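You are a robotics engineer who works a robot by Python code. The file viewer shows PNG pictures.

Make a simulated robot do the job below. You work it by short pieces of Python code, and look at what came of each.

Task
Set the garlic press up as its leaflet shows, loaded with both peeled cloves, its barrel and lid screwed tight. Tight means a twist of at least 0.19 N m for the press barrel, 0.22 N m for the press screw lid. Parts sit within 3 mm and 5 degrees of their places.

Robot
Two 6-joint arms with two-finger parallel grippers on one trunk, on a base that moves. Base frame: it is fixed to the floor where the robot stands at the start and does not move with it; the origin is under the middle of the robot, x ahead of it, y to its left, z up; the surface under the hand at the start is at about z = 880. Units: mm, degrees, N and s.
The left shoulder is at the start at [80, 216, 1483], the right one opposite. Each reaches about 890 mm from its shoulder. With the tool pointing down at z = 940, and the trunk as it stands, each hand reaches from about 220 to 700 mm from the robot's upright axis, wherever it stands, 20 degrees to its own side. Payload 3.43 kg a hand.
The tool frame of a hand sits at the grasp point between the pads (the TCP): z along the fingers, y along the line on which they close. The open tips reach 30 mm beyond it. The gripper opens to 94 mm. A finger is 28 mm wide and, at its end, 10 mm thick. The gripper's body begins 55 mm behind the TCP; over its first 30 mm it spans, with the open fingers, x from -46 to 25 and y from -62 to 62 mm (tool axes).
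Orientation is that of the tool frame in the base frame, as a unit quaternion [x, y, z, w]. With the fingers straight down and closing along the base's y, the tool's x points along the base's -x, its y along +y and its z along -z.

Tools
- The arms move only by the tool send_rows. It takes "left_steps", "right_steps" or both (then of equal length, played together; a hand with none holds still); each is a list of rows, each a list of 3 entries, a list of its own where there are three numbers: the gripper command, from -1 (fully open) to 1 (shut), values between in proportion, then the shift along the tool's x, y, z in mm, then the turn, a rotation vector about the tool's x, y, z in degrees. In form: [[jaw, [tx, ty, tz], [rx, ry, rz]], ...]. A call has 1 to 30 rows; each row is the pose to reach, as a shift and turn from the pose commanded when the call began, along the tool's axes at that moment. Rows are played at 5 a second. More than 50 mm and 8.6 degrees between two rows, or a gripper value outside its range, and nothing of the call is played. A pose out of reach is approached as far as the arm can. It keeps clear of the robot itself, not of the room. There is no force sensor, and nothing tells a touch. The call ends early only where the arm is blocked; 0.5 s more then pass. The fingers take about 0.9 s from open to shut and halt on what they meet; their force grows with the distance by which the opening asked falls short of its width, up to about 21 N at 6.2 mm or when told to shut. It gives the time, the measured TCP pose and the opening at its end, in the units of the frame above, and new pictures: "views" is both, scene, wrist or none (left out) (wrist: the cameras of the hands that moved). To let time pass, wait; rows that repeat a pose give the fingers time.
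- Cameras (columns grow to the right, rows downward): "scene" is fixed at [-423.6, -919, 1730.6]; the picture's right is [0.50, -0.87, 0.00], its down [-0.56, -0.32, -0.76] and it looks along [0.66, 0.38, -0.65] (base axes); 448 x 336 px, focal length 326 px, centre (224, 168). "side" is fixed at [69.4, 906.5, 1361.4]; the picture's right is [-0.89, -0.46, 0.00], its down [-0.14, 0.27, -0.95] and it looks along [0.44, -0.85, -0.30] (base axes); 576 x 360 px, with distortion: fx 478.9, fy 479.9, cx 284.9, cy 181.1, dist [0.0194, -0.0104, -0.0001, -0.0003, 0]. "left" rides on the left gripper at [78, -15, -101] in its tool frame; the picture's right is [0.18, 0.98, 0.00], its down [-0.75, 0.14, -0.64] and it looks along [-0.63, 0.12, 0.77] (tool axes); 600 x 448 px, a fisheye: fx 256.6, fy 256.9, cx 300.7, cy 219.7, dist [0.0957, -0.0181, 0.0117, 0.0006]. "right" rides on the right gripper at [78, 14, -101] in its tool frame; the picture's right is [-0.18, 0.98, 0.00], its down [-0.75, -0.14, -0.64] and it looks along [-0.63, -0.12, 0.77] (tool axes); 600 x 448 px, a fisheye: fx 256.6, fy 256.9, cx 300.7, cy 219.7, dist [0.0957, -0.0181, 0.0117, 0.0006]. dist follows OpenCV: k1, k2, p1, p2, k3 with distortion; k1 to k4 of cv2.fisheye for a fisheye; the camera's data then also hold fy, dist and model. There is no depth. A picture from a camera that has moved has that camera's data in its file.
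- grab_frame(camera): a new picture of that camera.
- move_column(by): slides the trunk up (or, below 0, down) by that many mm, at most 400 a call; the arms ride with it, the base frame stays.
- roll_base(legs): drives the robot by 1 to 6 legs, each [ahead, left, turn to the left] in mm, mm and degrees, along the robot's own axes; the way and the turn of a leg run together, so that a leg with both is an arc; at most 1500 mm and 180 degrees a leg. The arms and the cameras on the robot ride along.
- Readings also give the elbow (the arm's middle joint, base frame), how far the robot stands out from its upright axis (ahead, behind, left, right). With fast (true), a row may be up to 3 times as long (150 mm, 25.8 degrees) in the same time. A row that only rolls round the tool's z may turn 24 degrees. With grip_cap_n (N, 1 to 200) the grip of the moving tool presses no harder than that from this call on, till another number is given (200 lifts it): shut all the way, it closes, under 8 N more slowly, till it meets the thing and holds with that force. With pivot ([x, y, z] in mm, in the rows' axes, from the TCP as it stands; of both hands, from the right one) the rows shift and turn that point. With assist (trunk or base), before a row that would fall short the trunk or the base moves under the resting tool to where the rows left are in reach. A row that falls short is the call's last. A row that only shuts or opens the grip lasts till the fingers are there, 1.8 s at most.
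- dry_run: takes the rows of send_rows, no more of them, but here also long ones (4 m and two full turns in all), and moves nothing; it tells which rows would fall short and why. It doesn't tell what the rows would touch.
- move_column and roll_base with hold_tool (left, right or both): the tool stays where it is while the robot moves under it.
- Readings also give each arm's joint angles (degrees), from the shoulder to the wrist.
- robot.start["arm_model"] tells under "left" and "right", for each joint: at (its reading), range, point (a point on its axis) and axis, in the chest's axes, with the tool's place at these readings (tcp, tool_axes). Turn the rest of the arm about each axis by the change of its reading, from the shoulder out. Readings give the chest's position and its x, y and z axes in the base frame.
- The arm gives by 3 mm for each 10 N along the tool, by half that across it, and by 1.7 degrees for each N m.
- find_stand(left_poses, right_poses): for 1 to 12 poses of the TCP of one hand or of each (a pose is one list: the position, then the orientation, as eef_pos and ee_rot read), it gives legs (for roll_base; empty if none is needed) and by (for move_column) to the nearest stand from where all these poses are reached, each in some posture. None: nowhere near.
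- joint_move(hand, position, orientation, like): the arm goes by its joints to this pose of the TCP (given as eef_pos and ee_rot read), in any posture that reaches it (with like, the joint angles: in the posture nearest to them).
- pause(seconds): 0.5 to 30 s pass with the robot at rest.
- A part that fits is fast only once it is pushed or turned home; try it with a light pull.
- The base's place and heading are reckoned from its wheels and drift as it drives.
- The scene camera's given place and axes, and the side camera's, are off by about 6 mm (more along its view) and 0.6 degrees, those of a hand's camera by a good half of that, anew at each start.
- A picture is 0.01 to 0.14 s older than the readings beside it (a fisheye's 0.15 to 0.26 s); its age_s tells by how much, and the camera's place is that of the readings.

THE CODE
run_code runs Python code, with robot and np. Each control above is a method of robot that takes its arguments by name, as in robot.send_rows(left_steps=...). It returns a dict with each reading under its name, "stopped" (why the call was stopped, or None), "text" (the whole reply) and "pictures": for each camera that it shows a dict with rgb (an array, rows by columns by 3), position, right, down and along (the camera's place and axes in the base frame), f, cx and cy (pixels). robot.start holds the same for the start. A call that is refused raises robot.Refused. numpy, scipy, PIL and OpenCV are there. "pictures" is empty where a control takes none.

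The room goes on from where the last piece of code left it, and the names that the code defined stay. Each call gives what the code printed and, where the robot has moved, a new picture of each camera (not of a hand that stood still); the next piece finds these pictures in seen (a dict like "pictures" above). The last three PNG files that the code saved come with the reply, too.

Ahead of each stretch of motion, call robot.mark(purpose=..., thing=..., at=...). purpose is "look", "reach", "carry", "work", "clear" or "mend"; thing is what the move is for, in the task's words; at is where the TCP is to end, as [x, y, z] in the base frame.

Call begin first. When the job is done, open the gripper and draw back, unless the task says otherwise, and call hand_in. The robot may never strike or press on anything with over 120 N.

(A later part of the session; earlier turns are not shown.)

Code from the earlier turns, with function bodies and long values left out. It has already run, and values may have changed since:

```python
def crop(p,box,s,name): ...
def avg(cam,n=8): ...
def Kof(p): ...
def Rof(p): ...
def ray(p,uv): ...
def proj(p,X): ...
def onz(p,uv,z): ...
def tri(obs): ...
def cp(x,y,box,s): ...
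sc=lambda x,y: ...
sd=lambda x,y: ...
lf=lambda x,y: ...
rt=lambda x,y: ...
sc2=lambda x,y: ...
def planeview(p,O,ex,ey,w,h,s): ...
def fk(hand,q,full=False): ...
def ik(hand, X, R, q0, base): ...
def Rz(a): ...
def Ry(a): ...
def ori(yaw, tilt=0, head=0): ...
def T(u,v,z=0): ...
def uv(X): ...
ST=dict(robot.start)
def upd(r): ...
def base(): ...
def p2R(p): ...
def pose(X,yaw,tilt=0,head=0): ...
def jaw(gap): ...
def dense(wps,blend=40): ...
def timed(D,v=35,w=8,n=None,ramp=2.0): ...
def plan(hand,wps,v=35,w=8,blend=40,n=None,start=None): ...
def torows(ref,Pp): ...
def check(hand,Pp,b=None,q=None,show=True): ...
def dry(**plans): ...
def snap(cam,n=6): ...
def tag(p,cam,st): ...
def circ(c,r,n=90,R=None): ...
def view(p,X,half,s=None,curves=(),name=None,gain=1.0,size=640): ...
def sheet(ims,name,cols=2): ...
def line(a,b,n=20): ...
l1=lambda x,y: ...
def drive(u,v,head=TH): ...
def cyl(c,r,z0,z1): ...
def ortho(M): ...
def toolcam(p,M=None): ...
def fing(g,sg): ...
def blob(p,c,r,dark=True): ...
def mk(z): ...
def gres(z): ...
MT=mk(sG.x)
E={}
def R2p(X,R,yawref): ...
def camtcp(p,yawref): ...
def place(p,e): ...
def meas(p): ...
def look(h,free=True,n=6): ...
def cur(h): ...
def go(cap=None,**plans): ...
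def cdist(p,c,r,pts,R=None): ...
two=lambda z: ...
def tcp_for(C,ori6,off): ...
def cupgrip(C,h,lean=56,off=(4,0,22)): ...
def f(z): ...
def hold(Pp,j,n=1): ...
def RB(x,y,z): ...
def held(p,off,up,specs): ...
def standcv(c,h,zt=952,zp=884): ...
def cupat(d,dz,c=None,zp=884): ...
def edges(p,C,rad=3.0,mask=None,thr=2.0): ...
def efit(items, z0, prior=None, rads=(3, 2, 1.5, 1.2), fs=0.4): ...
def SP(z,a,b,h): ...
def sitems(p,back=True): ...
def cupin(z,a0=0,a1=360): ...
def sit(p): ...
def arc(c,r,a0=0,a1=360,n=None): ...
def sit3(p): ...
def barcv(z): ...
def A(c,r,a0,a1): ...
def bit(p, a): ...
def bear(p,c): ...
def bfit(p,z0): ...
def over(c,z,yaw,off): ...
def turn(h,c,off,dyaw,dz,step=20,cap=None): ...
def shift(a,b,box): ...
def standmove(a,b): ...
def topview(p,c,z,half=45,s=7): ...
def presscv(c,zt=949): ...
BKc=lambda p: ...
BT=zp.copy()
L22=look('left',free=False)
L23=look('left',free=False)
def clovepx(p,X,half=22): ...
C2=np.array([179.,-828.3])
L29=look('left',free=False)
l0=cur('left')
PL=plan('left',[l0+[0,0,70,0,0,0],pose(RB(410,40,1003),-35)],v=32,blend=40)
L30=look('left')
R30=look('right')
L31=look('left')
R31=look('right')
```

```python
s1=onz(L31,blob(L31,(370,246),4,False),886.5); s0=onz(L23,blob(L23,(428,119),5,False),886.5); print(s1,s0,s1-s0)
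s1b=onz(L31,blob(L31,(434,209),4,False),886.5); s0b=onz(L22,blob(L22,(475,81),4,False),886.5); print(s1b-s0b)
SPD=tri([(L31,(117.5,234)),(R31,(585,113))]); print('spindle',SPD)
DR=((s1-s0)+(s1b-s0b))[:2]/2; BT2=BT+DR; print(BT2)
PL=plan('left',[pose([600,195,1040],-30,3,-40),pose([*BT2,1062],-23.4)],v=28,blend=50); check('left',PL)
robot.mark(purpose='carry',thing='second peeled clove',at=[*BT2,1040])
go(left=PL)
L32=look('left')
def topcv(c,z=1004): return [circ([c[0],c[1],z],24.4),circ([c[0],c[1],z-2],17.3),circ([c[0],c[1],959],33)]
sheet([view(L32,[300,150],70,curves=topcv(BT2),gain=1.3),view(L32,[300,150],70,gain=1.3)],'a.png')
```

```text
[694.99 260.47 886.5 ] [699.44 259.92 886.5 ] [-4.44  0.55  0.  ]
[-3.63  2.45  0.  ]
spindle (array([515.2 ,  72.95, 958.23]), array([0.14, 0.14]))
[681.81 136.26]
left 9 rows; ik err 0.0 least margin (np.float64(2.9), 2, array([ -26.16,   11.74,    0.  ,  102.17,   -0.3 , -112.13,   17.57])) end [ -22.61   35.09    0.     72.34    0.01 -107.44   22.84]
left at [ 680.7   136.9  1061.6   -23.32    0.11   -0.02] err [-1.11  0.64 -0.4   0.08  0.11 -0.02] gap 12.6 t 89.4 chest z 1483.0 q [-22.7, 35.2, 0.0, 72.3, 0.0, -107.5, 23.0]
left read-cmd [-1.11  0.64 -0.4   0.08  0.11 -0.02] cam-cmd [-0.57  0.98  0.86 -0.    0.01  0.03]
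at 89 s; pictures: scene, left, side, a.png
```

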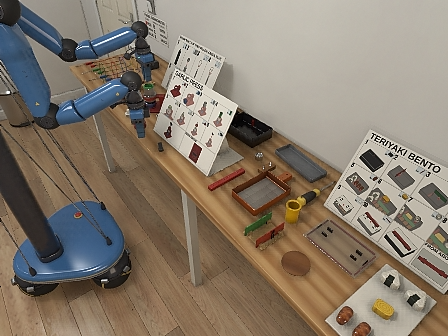

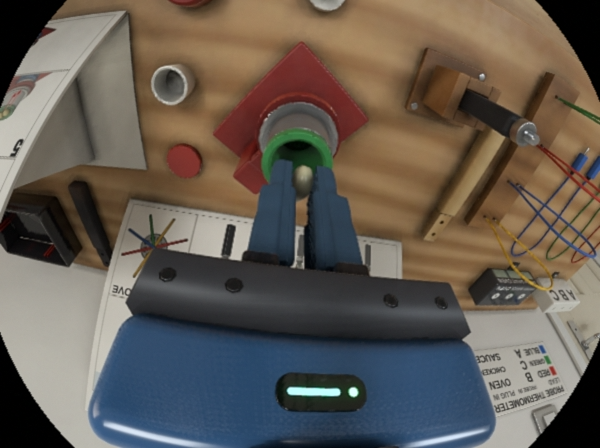

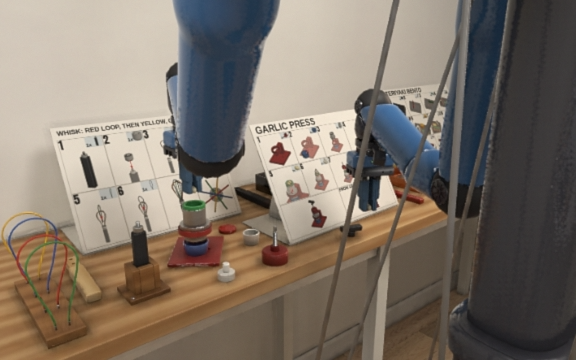

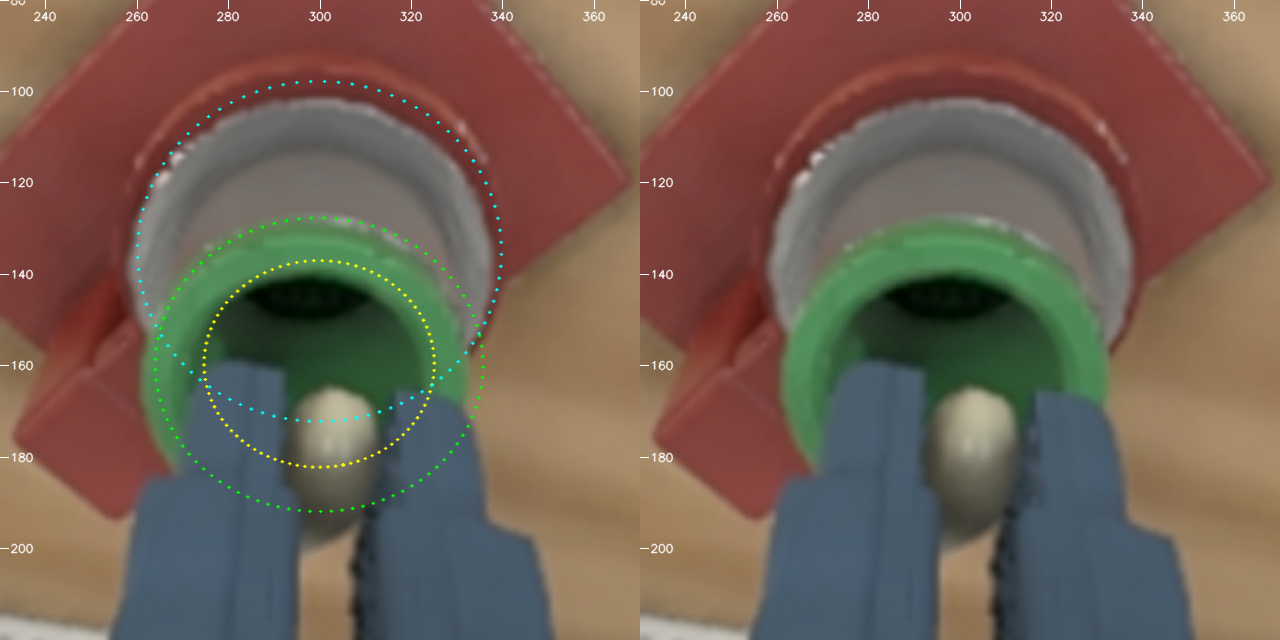

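```python
def topfit(p,c,z=1004.5):
    a0=bear(p,c)
    return efit([(p,lambda q:arc([q[0],q[1],z-2],17.,a0-45,a0+45),None),(p,lambda q:arc([q[0],q[1],959],33,a0-95,a0+95),None),(p,lambda q:arc([q[0],q[1],z-1],24.4,a0+65,a0+100),None),(p,lambda q:arc([q[0],q[1],z-1],24.4,a0-100,a0-65),None)],c,rads=(3,2,1.5,1.2))
BT2=topfit(L32,BT2+Rz(-23.4)[:2,:2]@[3,-2])
CLo=onz(toolcam(L32,MT),(302.5,183),25.5); CRo=onz(toolcam(R31,MT),(292.5,183.5),25.5); print(CLo,CRo)
SIDE=Rz(-23.4)[:2,1]
tg=over(BT2+SIDE*6.6,1040,-23.4,[CLo[0],0,0])
go(left=plan('left',[tg],v=8))
L33=look('left')
view(L33,[300,165],70,curves=topcv(BT2),gain=1.3,name='a.png');
```

```text
fit [683.73 134.08] n 66 med 0.49
[ 2.88  0.78 25.5 ] [ 0.68 -1.55 25.5 ]
left at [ 689.7   139.1  1040.1   -23.32    0.      0.  ] err [0.7  0.11 0.1  0.08 0.   0.  ] gap 12.6 t 90.7 chest z 1483.0 q [-21.9, 35.2, 0.0, 68.3, 0.0, -103.4, 22.3]
left read-cmd [0.7  0.11 0.1  0.08 0.   0.  ] cam-cmd [ 0.09  0.75  0.45  0.11 -0.07  0.13]
at 91 s; pictures: scene, left, side, a.png
```

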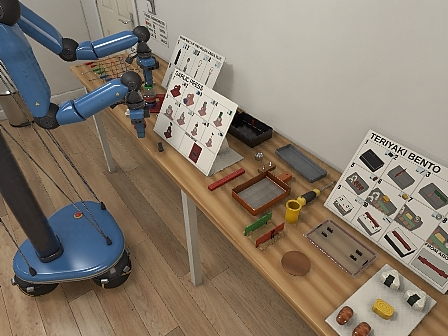

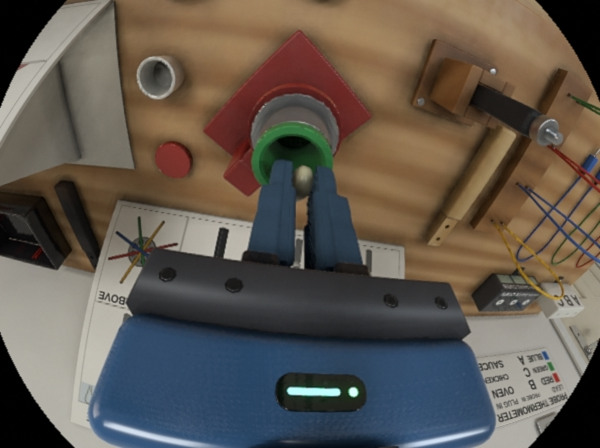

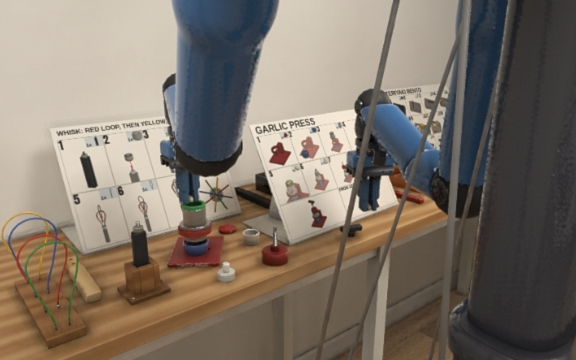

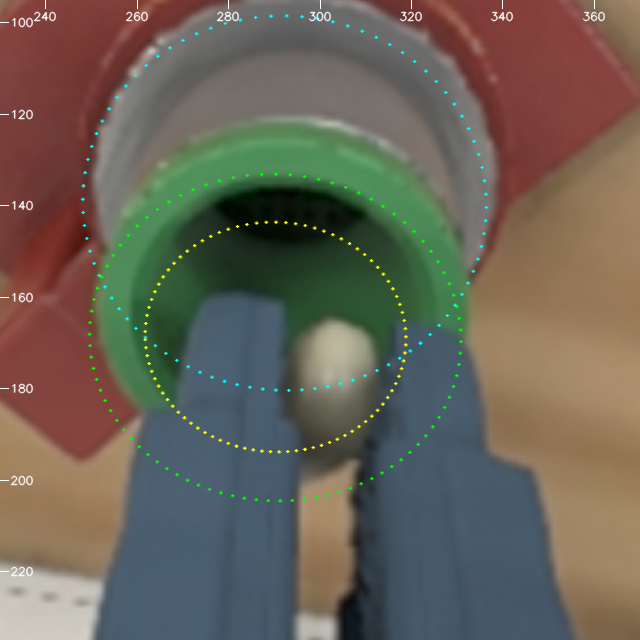

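```python
for nm,a,z,r,dk in [('screw1',(414,106),886.5,4.5,False),('screw2',(482,76),886.5,4.5,False),('hole',(437,229),890,3,True),('hole2',(440,216),890,3,True),('whisk',(531,135),1020,5,False)]:
    a=blob(L32,a,r,dk); X=onz(L32,a,z); q=proj(L33,X); print(nm,a,q)
sheet([view(p,[300,200],210,curves=topcv(BT2)+standcv(BT2,-60,951,887)[2:3]+[circ(onz(L32,(414,106),886.5),4),circ(onz(L32,(184,161),884),17)],gain=1.2,size=800) for p in (L32,L33)],'a.png')
print(L32['e'],L33['e'],L32['raw']['position'],L33['raw']['position'],L32['position'],L33['position'])
```

```text
screw1 [413.66 105.86] [419.38 104.88]
screw2 [481.81  75.93] [492.36  73.14]
hole [439.44 232.63] [444.35 239.36]
hole2 [434.24 210.65] [439.47 216.66]
whisk [531.93 136.71] [554.3  140.61]
[ 681.39  136.67 1062.12  -23.38    0.03    0.  ] [ 689.13  139.13 1040.09  -23.37   -0.01    0.02] [ 603.9  154.8 1163.7] [ 611.9  157.3 1141.4] [ 603.85  154.02 1161.6 ] [ 611.63  156.55 1139.59]
at 91 s; pictures: a.png
```

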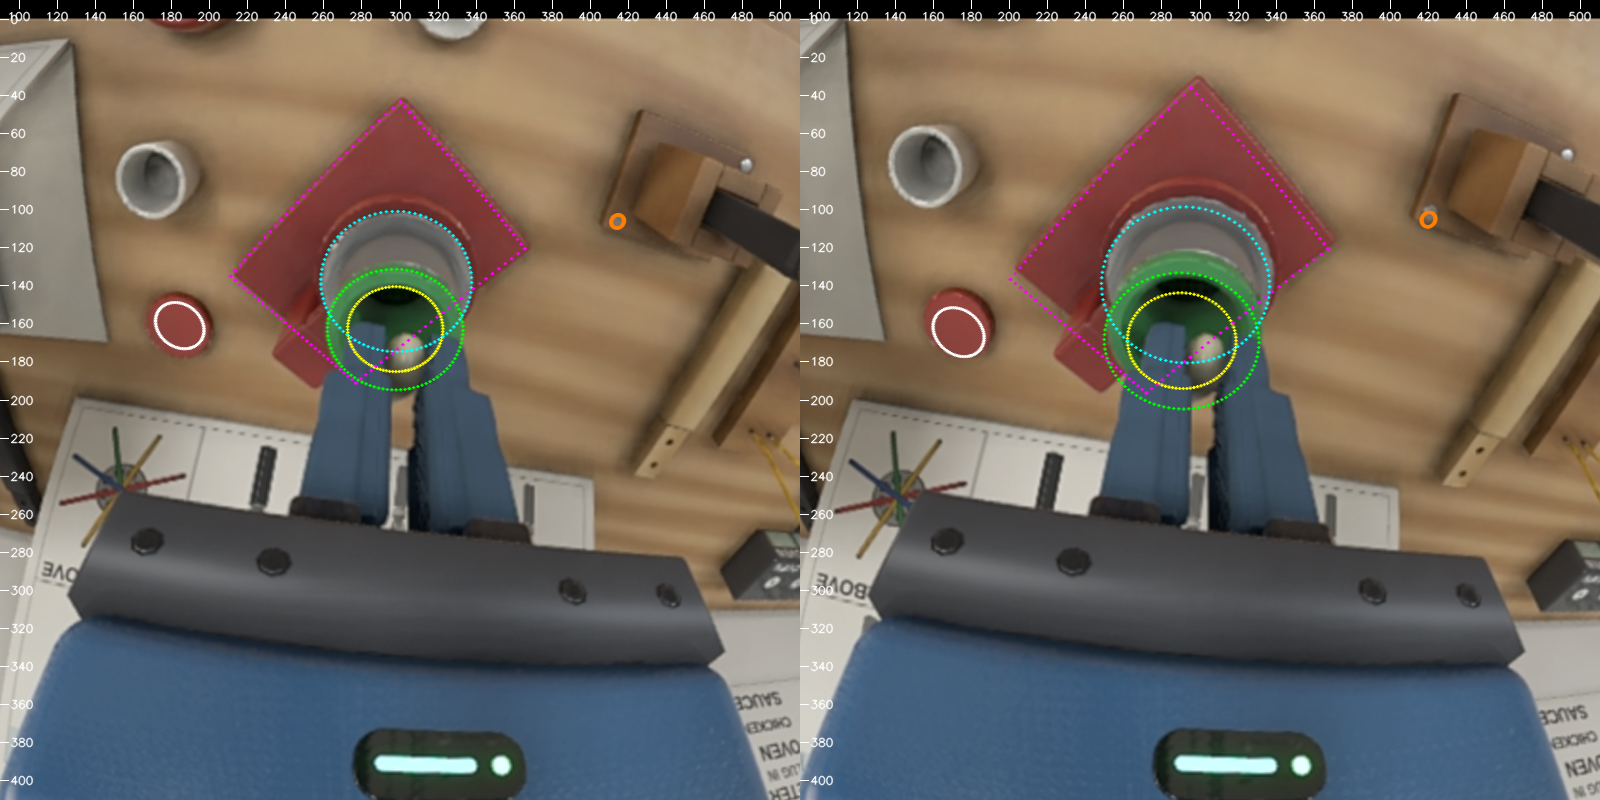

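```python
R33=look('right')
print('right cam shift lid',shift(R31,R33,(495,50,560,120)),'leaflet',shift(R31,R33,(370,200,420,240)),'floor',shift(R31,R33,(120,60,260,140)))
print(onz(R33,(527,86),890)-onz(R31,(527,86),890), ST['robot x, y, heading'],ST['chest position'],ST['chest axes'])
BT3=topfit(L33,BT2+Rz(-23.4)[:2,:2]@[-4.5,1]); print(Rz(23.4)[:2,:2]@(BT3-BT2))
view(L33,[300,165],70,curves=topcv(BT3),gain=1.3,name='a.png');
```

```text
right read-cmd [-0.72 -1.31  0.85  0.02 -0.11 -0.01] cam-cmd [ 0.69 -0.23  0.32 -0.13 -0.25  0.07]
right cam shift lid [ 0.39 -0.4 ] leaflet [ 0.45 -0.34] floor [-0.1  -0.07]
[ 0.04 -0.63  0.  ] [140.9, 372.4, -23.4] [141.6, 370.0, 1483.0] [[0.9163, -0.4005, -0.0002], [0.4005, 0.9163, 0.0], [0.0002, -0.0001, 1.0]]
fit [678.9  136.23] n 46 med 0.3
[-5.29  0.06]
at 91 s; pictures: a.png
```

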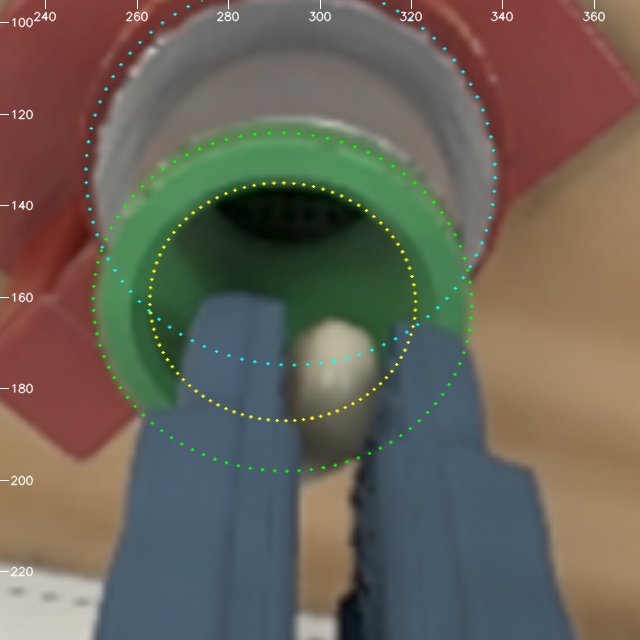

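```python
def topitems(p,f,outer=(62,100)):
    a0=bear(p,BT2 if p['e'][2]>0 and p not in () else BT2) if False else None
def titems(p,c,g,sides=(62,100)):
    a0=bear(p,c)
    return [(p,lambda q:arc([q[0],q[1],q[2]-2],g(q)[0],a0-45,a0+45),None),(p,lambda q:arc([q[0],q[1],q[2]-g(q)[2]],g(q)[1],a0-80,a0+80),None),
            (p,lambda q:arc([q[0],q[1],q[2]-1],24.4,a0+sides[0],a0+sides[1]),None),(p,lambda q:arc([q[0],q[1],q[2]-1],24.4,a0-sides[1],a0-sides[0]),None)]
c23=L23['e'][:3]+p2R(L23['e'])@[.85,-.2,22.3]
q=efit(titems(L23,c23,lambda q:q[3:6])[:2],[*c23,17,33,45],prior=lambda q:(q[:3]-c23)*[30,3,30],rads=(3,2,1.5,1.2)); TG=q[3:6]; print(c23)
q32=efit(titems(L32,BT2,lambda q:TG),[*BT2,1004],rads=(2,1.5,1.2))
q33=efit(titems(L33,BT3,lambda q:TG),[*(BT3+[1.5,-.6]),1001],rads=(2,1.5,1.2))
def tcv(q): return [circ(q[:3]-[0,0,1],24.4),circ(q[:3]-[0,0,2],TG[0]),circ(q[:3]-[0,0,TG[2]],TG[1])]
sheet([view(p,[300,165],70,curves=tcv(q),gain=1.3) for p,q in((L23,c23),(L32,q32),(L33,q33))],'a.png',3)
print('basket top in tool',p2R(L33['e']).T@(q33-L33['e'][:3]))
```

```text
fit [ 685.95  134.1  1004.6    17.15   32.48   45.03] n 53 med 0.29
[ 685.95  133.44 1004.6 ]
fit [ 683.34  134.16 1004.99] n 65 med 0.29
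fit [ 680.25  136.31 1001.33] n 61 med 0.29
basket top in tool [ 7.02 -6.1  38.76]
at 91 s; pictures: a.png
```

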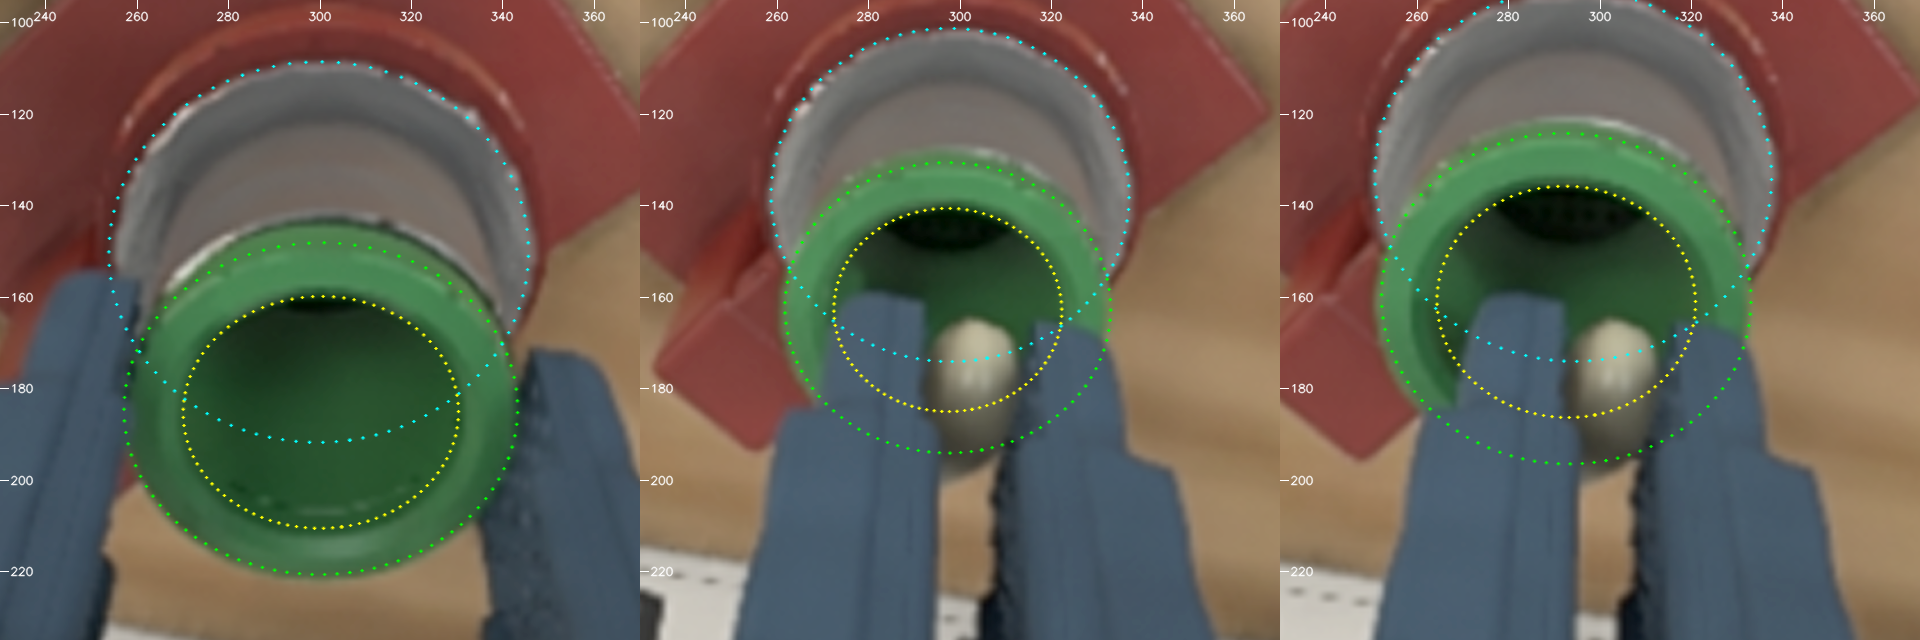

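```python
def nudge(h,d,n=3,dyaw=0):
    e=cur(h); t=e.copy(); t[:3]+=p2R(e)@np.array(d,float); t[3]+=dyaw; return go(**{h:plan(h,[t],n=n)})
def intool(p,X): return p2R(p['e']).T@(np.array(X[:3])-p['e'][:3])
nudge('left',[4.5,.2,4.5])
L34=look('left'); q34=efit(titems(L34,q33,lambda q:TG),q33,rads=(4,3,2,1.2)); print('basket top in tool',intool(L34,q34))
view(L34,[300,165],70,curves=tcv(q34),gain=1.3,name='a.png');
```

```text
left at [ 685.7   140.9  1036.    -23.32    0.      0.  ] err [ 0.62 -0.2   0.41  0.05  0.01 -0.02] gap 12.6 t 91.5 chest z 1483.0 q [-22.1, 34.3, 0.0, 69.1, 0.0, -103.3, 22.4]
left read-cmd [ 0.62 -0.2   0.41  0.05  0.01 -0.02] cam-cmd [ 0.97  2.19 -0.2   0.16 -0.1   0.09]
fit [ 678.87  137.18 1001.93] n 61 med 0.27
basket top in tool [ 4.22 -6.35 33.7 ]
at 92 s; pictures: scene, left, side, a.png
```

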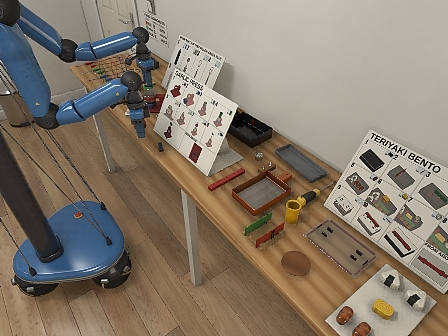

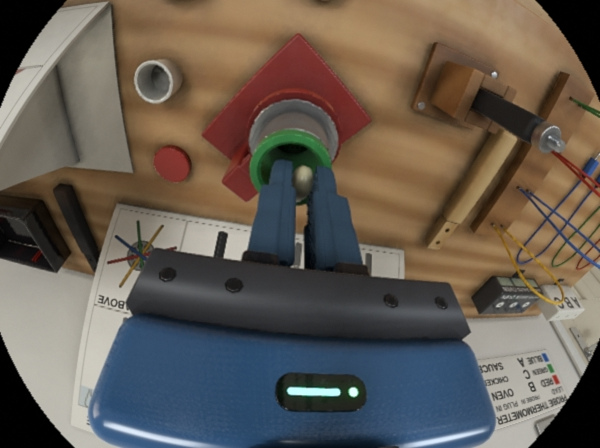

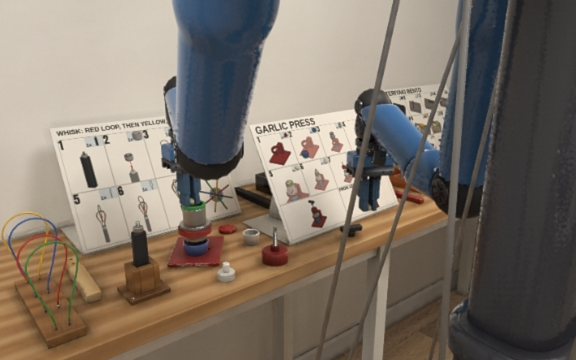

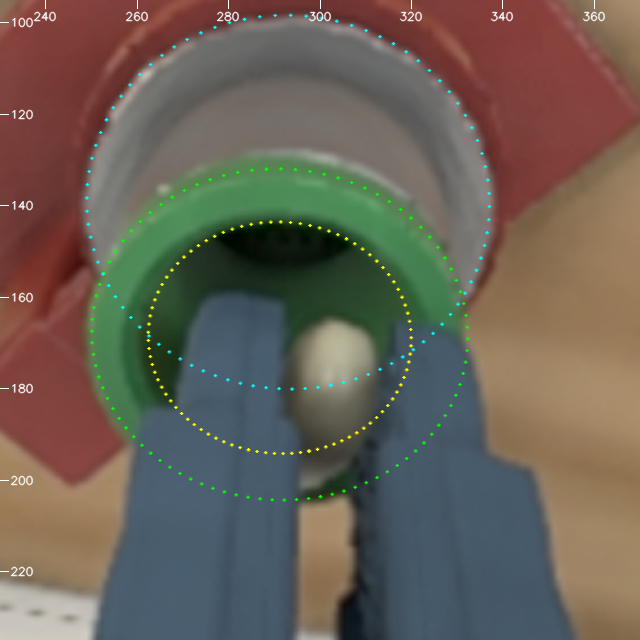

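```python
e=cur('left')
robot.mark(purpose='carry',thing='second peeled clove',at=e[:3].tolist())
go(left=np.array([np.r_[e,jaw(24)]]*3))
L35=look('left')
view(L35,[300,165],60,gain=1.8,name='a.png')
PC=np.array([681.,135.5])
for u_,v_,z_ in [(400,570,1005),(410,600,1005)]:
  for yaw in (-20,-15,-10,-5):
    e=pose(T(u_,v_,z_),yaw); p=place(L35,e); print(u_,v_,yaw,proj(p,[[*PC,950],[*PC,1004],[*PC,1070]]).round(0).tolist(),ik('left',e[:3],p2R(e),ST['left_joint angles'],base())[2].round(1))
```

```text
left at [ 685.8   140.7  1036.    -23.32    0.      0.  ] err [ 0.52 -0.65  0.38  0.03  0.02 -0.03] gap 24.3 t 92.7 chest z 1483.0 q [-22.1, 34.3, 0.0, 69.0, 0.0, -103.3, 22.4]
left read-cmd [ 0.52 -0.65  0.38  0.03  0.02 -0.03] cam-cmd [ 0.86  1.76 -0.25  0.13 -0.07  0.09]
400 570 -20 [[113.0, 270.0], [90.0, 311.0], [60.0, 372.0]] 2.1
400 570 -15 [[98.0, 259.0], [73.0, 299.0], [39.0, 361.0]] 2.1
400 570 -10 [[84.0, 246.0], [56.0, 286.0], [17.0, 348.0]] 2.1
400 570 -5 [[70.0, 231.0], [39.0, 271.0], [-4.0, 334.0]] 2.1
410 600 -20 [[88.0, 259.0], [63.0, 298.0], [29.0, 357.0]] 2.2
410 600 -15 [[73.0, 245.0], [45.0, 284.0], [7.0, 344.0]] 2.2
410 600 -10 [[59.0, 230.0], [28.0, 269.0], [-16.0, 329.0]] 2.2
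410 600 -5 [[46.0, 214.0], [11.0, 252.0], [-38.0, 313.0]] 2.2
at 93 s; pictures: scene, left, side, a.png
```

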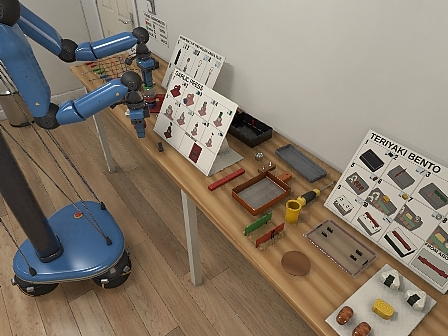

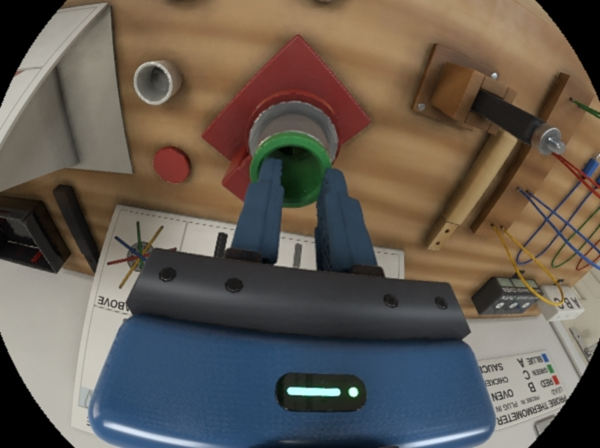

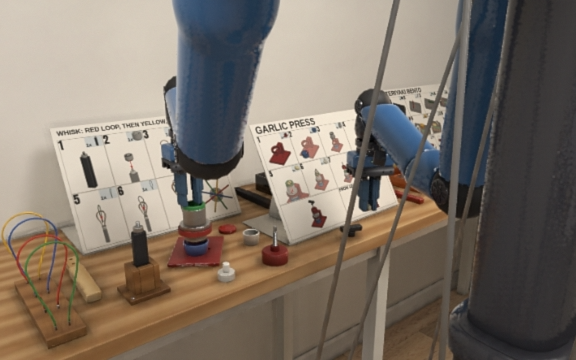

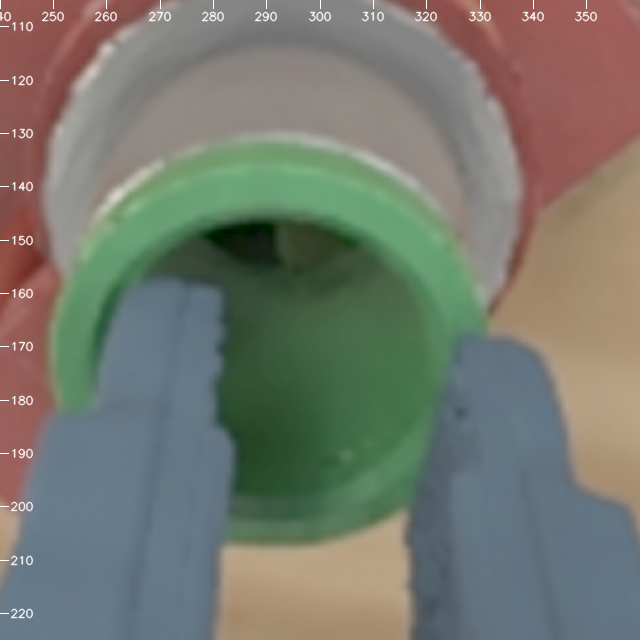

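```python
FW=Rz(-23.4)[:2,0]
l0=cur('left')
PL=plan('left',[pose([640,160,1046],-23),pose([585,225,1025],-22,2,-40),np.r_[pose(T(400,570,1005),-20),jaw(60)]],v=32,blend=[25,50]); check('left',PL)
PR=plan('right',[pose([465,85,1010],75),pose([*(PC-FW*66),1052],156.6)],v=26,w=14,blend=80); check('right',PR)
n=max(len(PL),len(PR)); PLp=np.vstack([PL]+[PL[-1:]]*(n-len(PL)))
print(np.linalg.norm(PLp[:,:2]-PR[:,:2],axis=1).round(0)); print(np.linalg.norm(PLp[:,:2]-[683,305],axis=1).round(0)); print(PR[:,:4].round(0).tolist())
robot.mark(purpose='carry',thing='first peeled clove',at=[*PC,1038])
try: go(left=PL,right=PR)
except robot.Refused as ex_: print('refused',ex_)
R36=look('right');L36=look('left')
sheet([view(R36,[*PC,990],50,gain=1.8),view(L36,[*PC,990],60,gain=1.3)],'a.png')
```

```text
left 11 rows; ik err 0.0 least margin (np.float64(2.0), 8, array([ -11.03,    1.42,    0.  ,  112.  ,    0.05, -113.01,   14.24])) end [  -6.72   -0.77    0.    113.67    0.   -112.92   10.34]
right 18 rows; ik err 0.0 least margin (np.float64(0.1), 12, array([ -20.42,   10.17,    0.  ,  104.68,   -0.  , -114.87, -113.19])) end [ -26.09   24.72    0.     87.79    0.   -112.53 -154.12]
[388. 361. 331. 311. 297. 292. 294. 299. 304. 303. 289. 271. 254. 239. 225. 214. 206. 204.]
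[161. 154. 144. 133. 123. 112. 100.  93.  96. 104. 107. 107. 107. 107. 107. 107. 107. 107.]
[[362.0, -80.0, 1003.0, -47.0], [371.0, -66.0, 1003.0, -36.0], [383.0, -47.0, 1004.0, -23.0], [394.0, -29.0, 1005.0, -9.0], [406.0, -10.0, 1006.0, 5.0], [417.0, 8.0, 1007.0, 18.0], [429.0, 27.0, 1007.0, 32.0], [440.0, 45.0, 1008.0, 46.0], [452.0, 64.0, 1009.0, 59.0], [467.0, 81.0, 1012.0, 73.0], [487.0, 96.0, 1016.0, 86.0], [509.0, 107.0, 1022.0, 98.0], [532.0, 118.0, 1028.0, 110.0], [554.0, 129.0, 1034.0, 122.0], [576.0, 140.0, 1040.0, 133.0], [598.0, 151.0, 1046.0, 145.0], [615.0, 159.0, 1051.0, 154.0], [620.0, 162.0, 1052.0, 157.0]]
refused row 2 steps farther than a row can; nothing moved
right read-cmd [-0.81 -0.93  0.56  0.05 -0.02 -0.02] cam-cmd [ 0.61  0.16  0.03 -0.1  -0.16  0.05]
left read-cmd [ 0.35 -0.79  0.37  0.01  0.03 -0.04] cam-cmd [ 0.69  1.62 -0.26  0.11 -0.06  0.08]
at 93 s; pictures: scene, side, a.png
```

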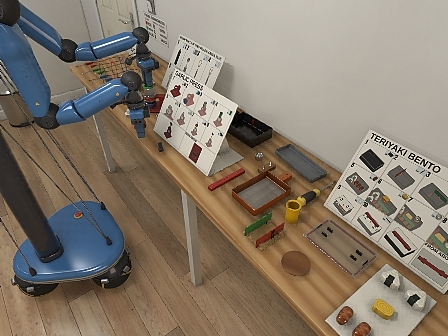

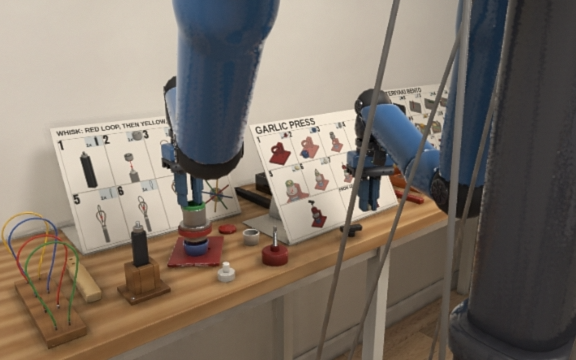

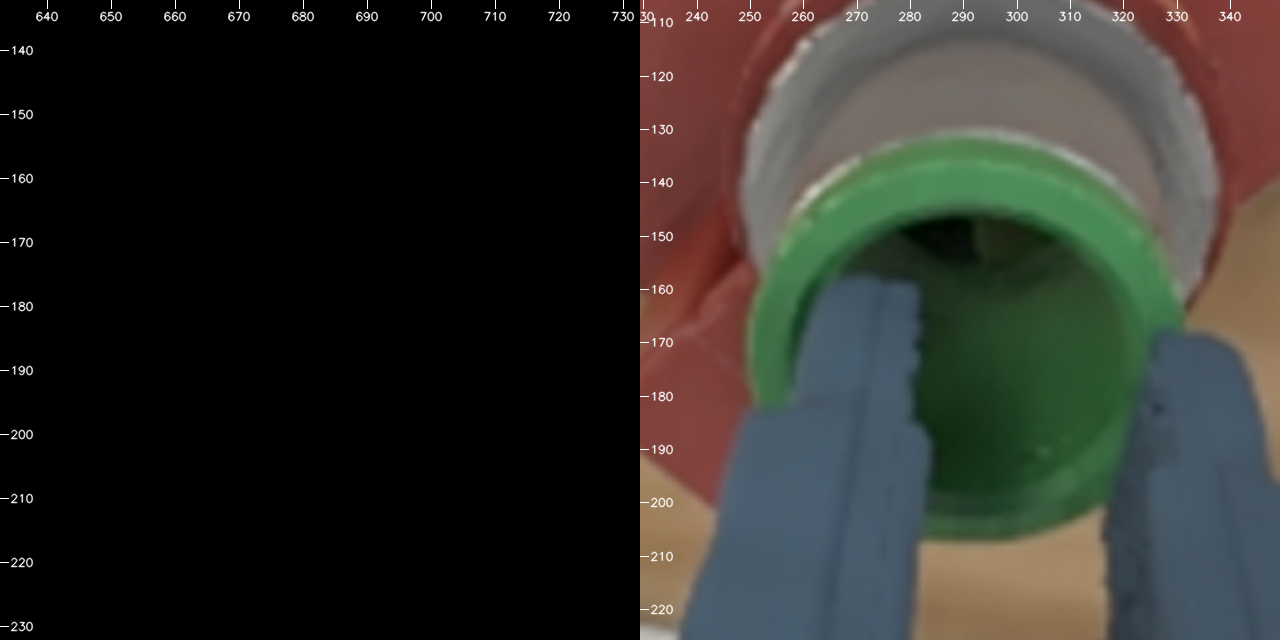

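```python
PL=plan('left',[pose([640,160,1046],-23),pose([585,225,1025],-22,2,-40),np.r_[pose(T(400,570,1005),-20),jaw(60)]],v=28,blend=[25,50])
PR=plan('right',[pose([465,85,1005],75),pose([555,130,1025],123),pose([*(PC-FW*66),1052],156.6)],v=26,w=8.4,blend=[80,60]); check('right',PR)
go(left=PL,right=PR)
R36=look('right');L36=look('left')
sheet([view(R36,[*PC,990],50,gain=1.8),view(L36,[*PC,990],60,gain=1.3)],'a.png')
```

```text
right 27 rows; ik err 0.0 least margin (np.float64(1.5), 19, array([ -19.94,    8.73,    0.  ,  104.76,   -0.  , -113.5 , -110.63])) end [ -26.09   24.72    0.     87.79    0.   -112.53 -154.12]
left at [ 594.7   364.8  1005.9   -20.28    0.04    0.23] err [ 1.22  0.54  0.9  -0.28  0.04  0.23] gap 59.6 t 98.6 chest z 1483.0 q [-6.8, -0.3, 0.0, 113.4, 0.0, -113.2, 10.1]
right at [ 620.2   160.9  1051.9   156.35   -0.02   -0.11] err [-0.23 -0.81 -0.1  -0.25 -0.02 -0.11] gap 12.6 t 98.6 chest z 1483.0 q [-25.9, 24.9, 0.0, 87.7, 0.1, -112.6, -154.0]
right read-cmd [-0.23 -0.81 -0.1  -0.25 -0.02 -0.11] cam-cmd [-0.79  1.8  -1.22 -0.26  0.24 -0.  ]
left read-cmd [ 1.22  0.54  0.9  -0.28  0.04  0.23] cam-cmd [ 0.49  0.93  0.22 -0.38 -0.02  0.14]
at 99 s; pictures: scene, right, left, side, a.png
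```

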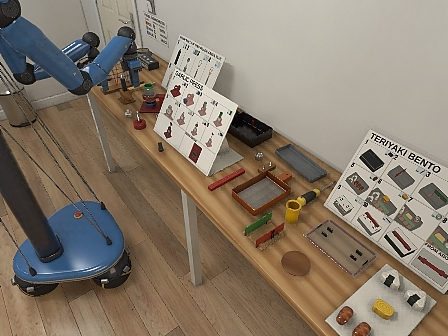

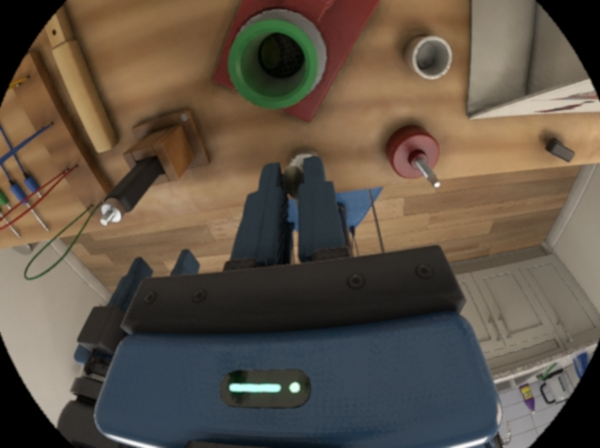

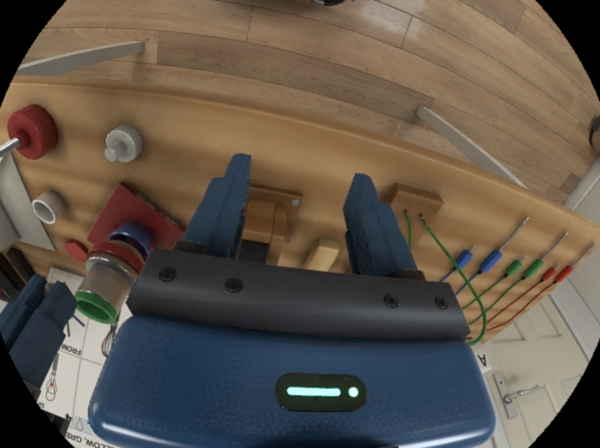

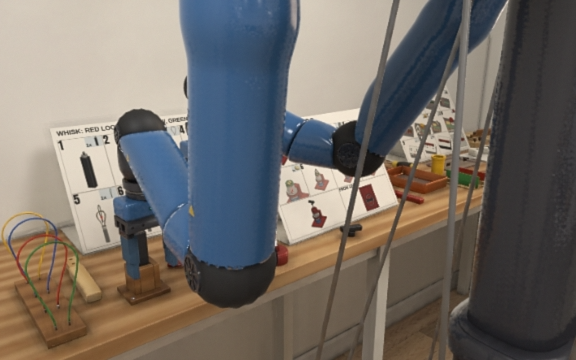

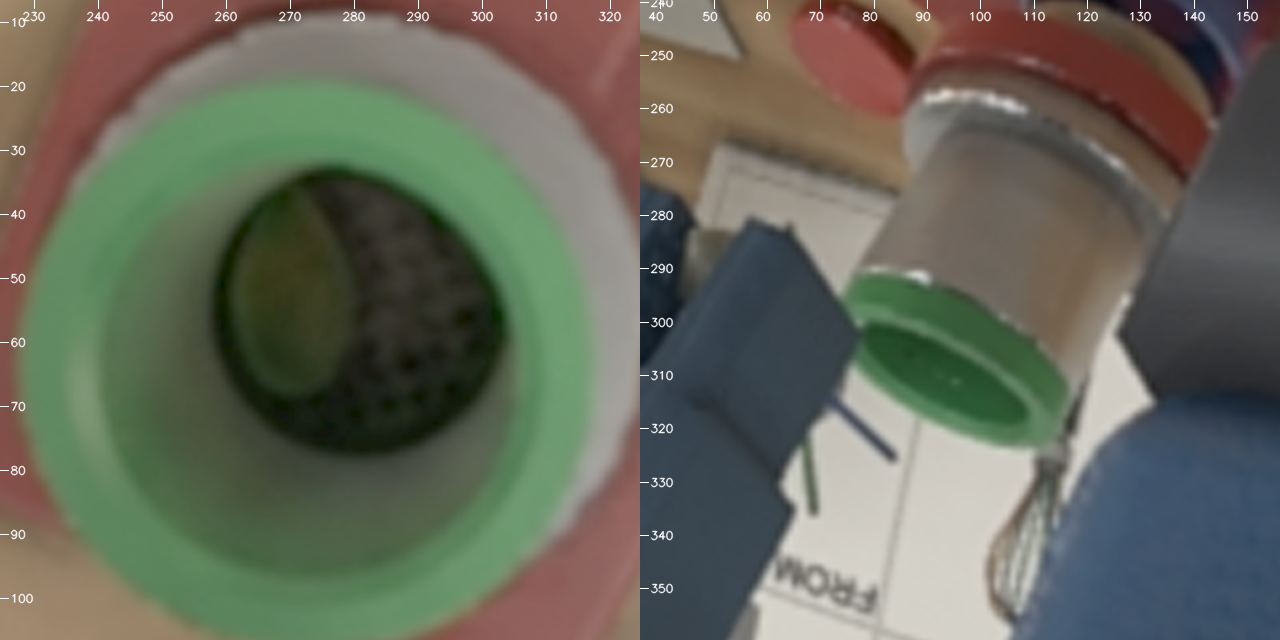

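```python
q36=efit([(R36,lambda q:arc([q[0],q[1],q[2]-1],24.4,0,360),None)],[*PC,1003],rads=(5,3,2,1.2))
tg=over(q36[:2]-SIDE*7.5,q36[2]+38,156.6,[CRo[0],0,0])
go(right=plan('right',[tg+[0,0,5,0,0,0]-np.r_[FW*12,0,0,0,0],tg],v=18,blend=10))
R37=look('right'); q37=efit(titems(R37,q36,lambda q:TG),q36,rads=(6,4,3,2,1.2)); print('basket top in tool',intool(R37,q37))
view(R37,[297,165],70,curves=tcv(q37),gain=1.3,name='a.png');
```

```text
fit [ 678.43  137.76 1003.64] n 54 med 0.16
right at [ 674.6   131.1  1043.2   156.68    0.14    0.09] err [-0.24 -0.05  1.56  0.08  0.14  0.09] gap 12.6 t 100.2 chest z 1483.0 q [-22.5, 33.7, 0.0, 71.3, 0.2, -105.1, -157.8]
right read-cmd [-0.24 -0.05  1.56  0.08  0.14  0.09] cam-cmd [-1.2  -0.08  1.01  0.06  0.2   0.08]
fit [ 678.75  137.96 1001.46] n 56 med 0.3
basket top in tool [ 1.08 -7.87 40.51]
at 100 s; pictures: scene, right, side, a.png
```

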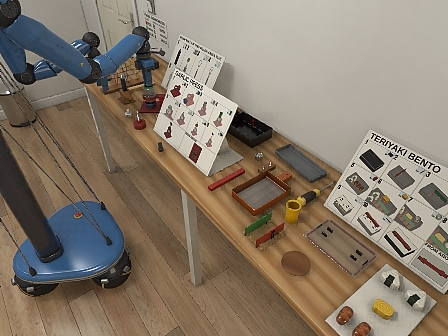

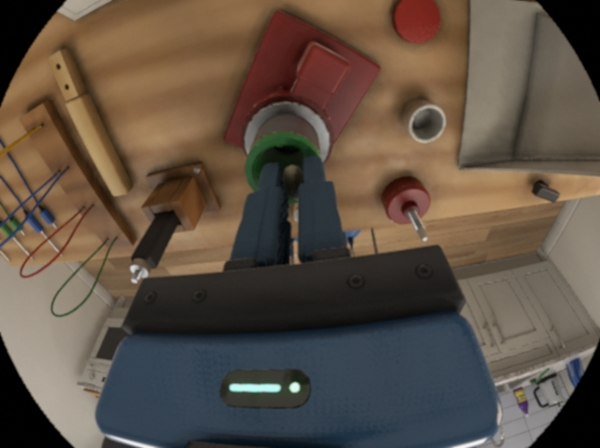

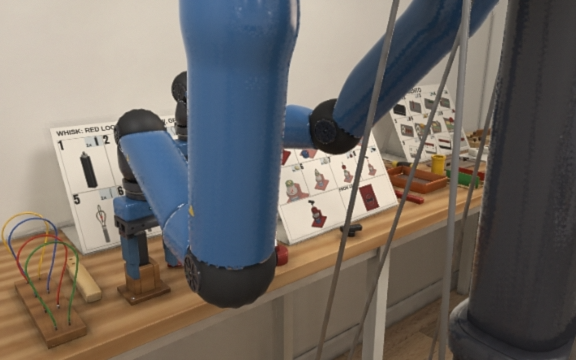

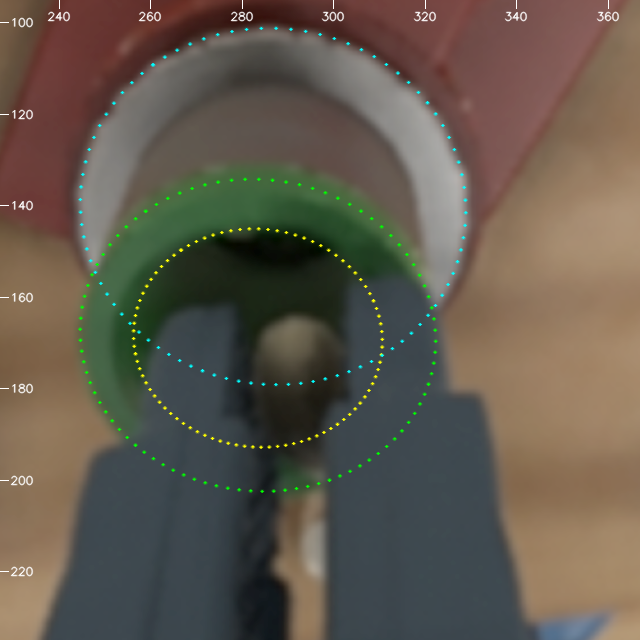

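```python
e=cur('right')
go(right=np.array([np.r_[e,jaw(24)]]*3))
robot.mark(purpose='reach',thing='plunger',at=[567,189,925])
go(right=plan('right',[np.r_[pose([*(q37[:2]-FW*68),1046],156.6),jaw(30)]],v=24))
R38=look('right');L38=look('left')
sheet([view(R38,[*q37[:2],990],50,gain=2.0),view(L38,[567,189,895],30,gain=1.0)],'a.png')
```

```text
right at [ 674.8   131.   1042.8   156.68    0.14    0.09] err [ 0.14 -0.13  0.84  0.06  0.09  0.07] gap 24.5 t 101.1 chest z 1483.0 q [-22.5, 33.7, 0.0, 71.2, 0.1, -105.0, -157.8]
right at [ 617.2   163.3  1046.3   156.68    0.      0.  ] err [ 0.85 -1.66  0.3   0.08  0.    0.  ] gap 30.6 t 103.2 chest z 1483.0 q [-26.3, 24.1, 0.0, 87.8, 0.0, -112.0, -154.0]
right read-cmd [ 0.85 -1.66  0.3   0.08  0.    0.  ] cam-cmd [ 0.61  0.28 -0.91  0.09 -0.03  0.01]
left read-cmd [ 1.01  0.36  0.76 -0.2   0.04  0.18] cam-cmd [ 0.26  0.74  0.07 -0.29 -0.03  0.1 ]
at 103 s; pictures: scene, right, side, a.png
```

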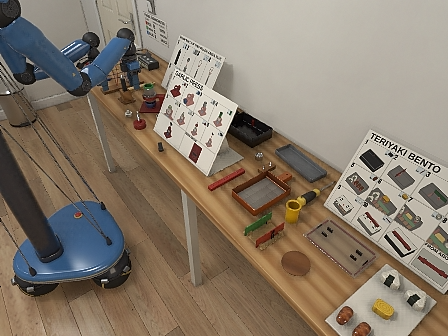

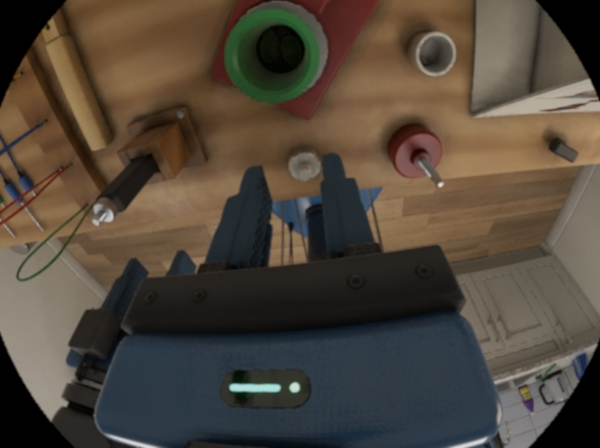

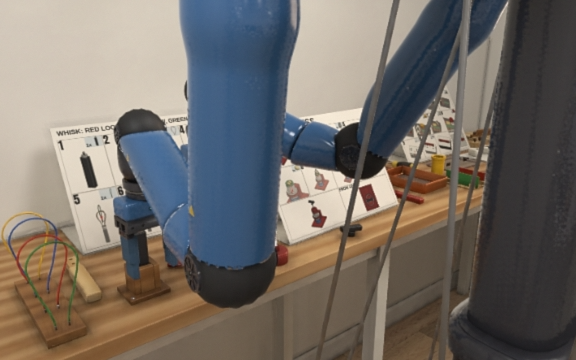

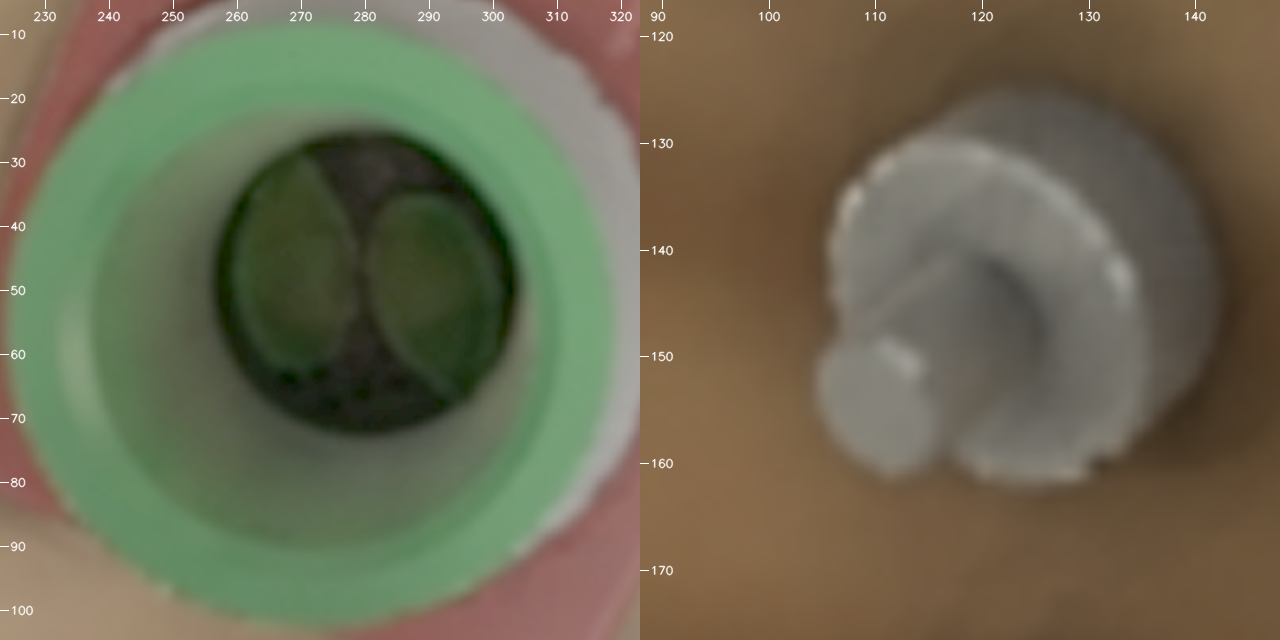

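```python
def pit(p,c):
    a0=bear(p,c)
    return [(p,lambda q:arc(q[:3]-[0,0,.5],q[3],a0+100,a0+260,16),None),(p,lambda q:arc([q[0],q[1],q[4]],q[5],a0-110,a0-60,10),None),(p,lambda q:arc([q[0],q[1],q[4]],q[5],a0+60,a0+110,10),None),(p,lambda q:arc([q[0],q[1],q[4]],q[5],a0-50,a0+50,14),None),(p,lambda q:arc([q[0],q[1],q[6]],q[5],a0-60,a0+60),None)]
print(tri([(L38,(110,155)),(R38,(305,172.5))]))
X=tri([(L38,(110,155)),(R38,(305,172.5))])[0]
zq=efit(pit(L38,X),[*X,6,893,16,879.5],prior=lambda q:[(q[6]-879.5)*5],rads=(3,2,1.5,1.2))
def pcv(q): return [circ(q[:3],q[3]),circ([q[0],q[1],q[4]],q[5]),circ([q[0],q[1],q[6]],q[5])]
PLc=X[:2].copy()
PR=plan('right',[pose([*(PLc+FW*8),1015],156.6),np.r_[pose([*PLc,960],156.6),jaw(30)]],v=26,blend=30); check('right',PR)
go(right=PR)
R39=look('right');L39=look('left')
sheet([view(R39,[*PLc,895],40,gain=1.0,curves=pcv(zq)),view(L38,[*PLc,895],30,gain=1.0,curves=pcv(zq))],'a.png')
```

```text
(array([567.74, 189.24, 911.1 ]), array([0.76, 0.76]))
fit [568.16 189.59 910.97   6.58 892.04  17.68 879.5 ] n 75 med 0.11
right 7 rows; ik err 0.0 least margin (np.float64(3.2), 0, array([ -26.71,   23.1 ,    0.  ,   88.67,   -0.  , -111.79, -153.51])) end [ -29.92   13.95    0.     87.1     0.   -101.06 -150.28]
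right at [567.5  190.   960.3  156.82  -0.09   0.14] err [-0.24  0.76  0.3   0.22 -0.09  0.14] gap 30.6 t 105.0 chest z 1483.0 q [-29.9, 14.2, 0.0, 86.9, 0.0, -101.2, -150.5]
right read-cmd [-0.24  0.76  0.3   0.22 -0.09  0.14] cam-cmd [-1.61  1.71 -1.7   0.2   0.05  0.14]
left read-cmd [ 0.85  0.22  0.66 -0.14  0.04  0.15] cam-cmd [ 0.12  0.59 -0.02 -0.24 -0.03  0.05]
at 105 s; pictures: scene, right, side, a.png
```

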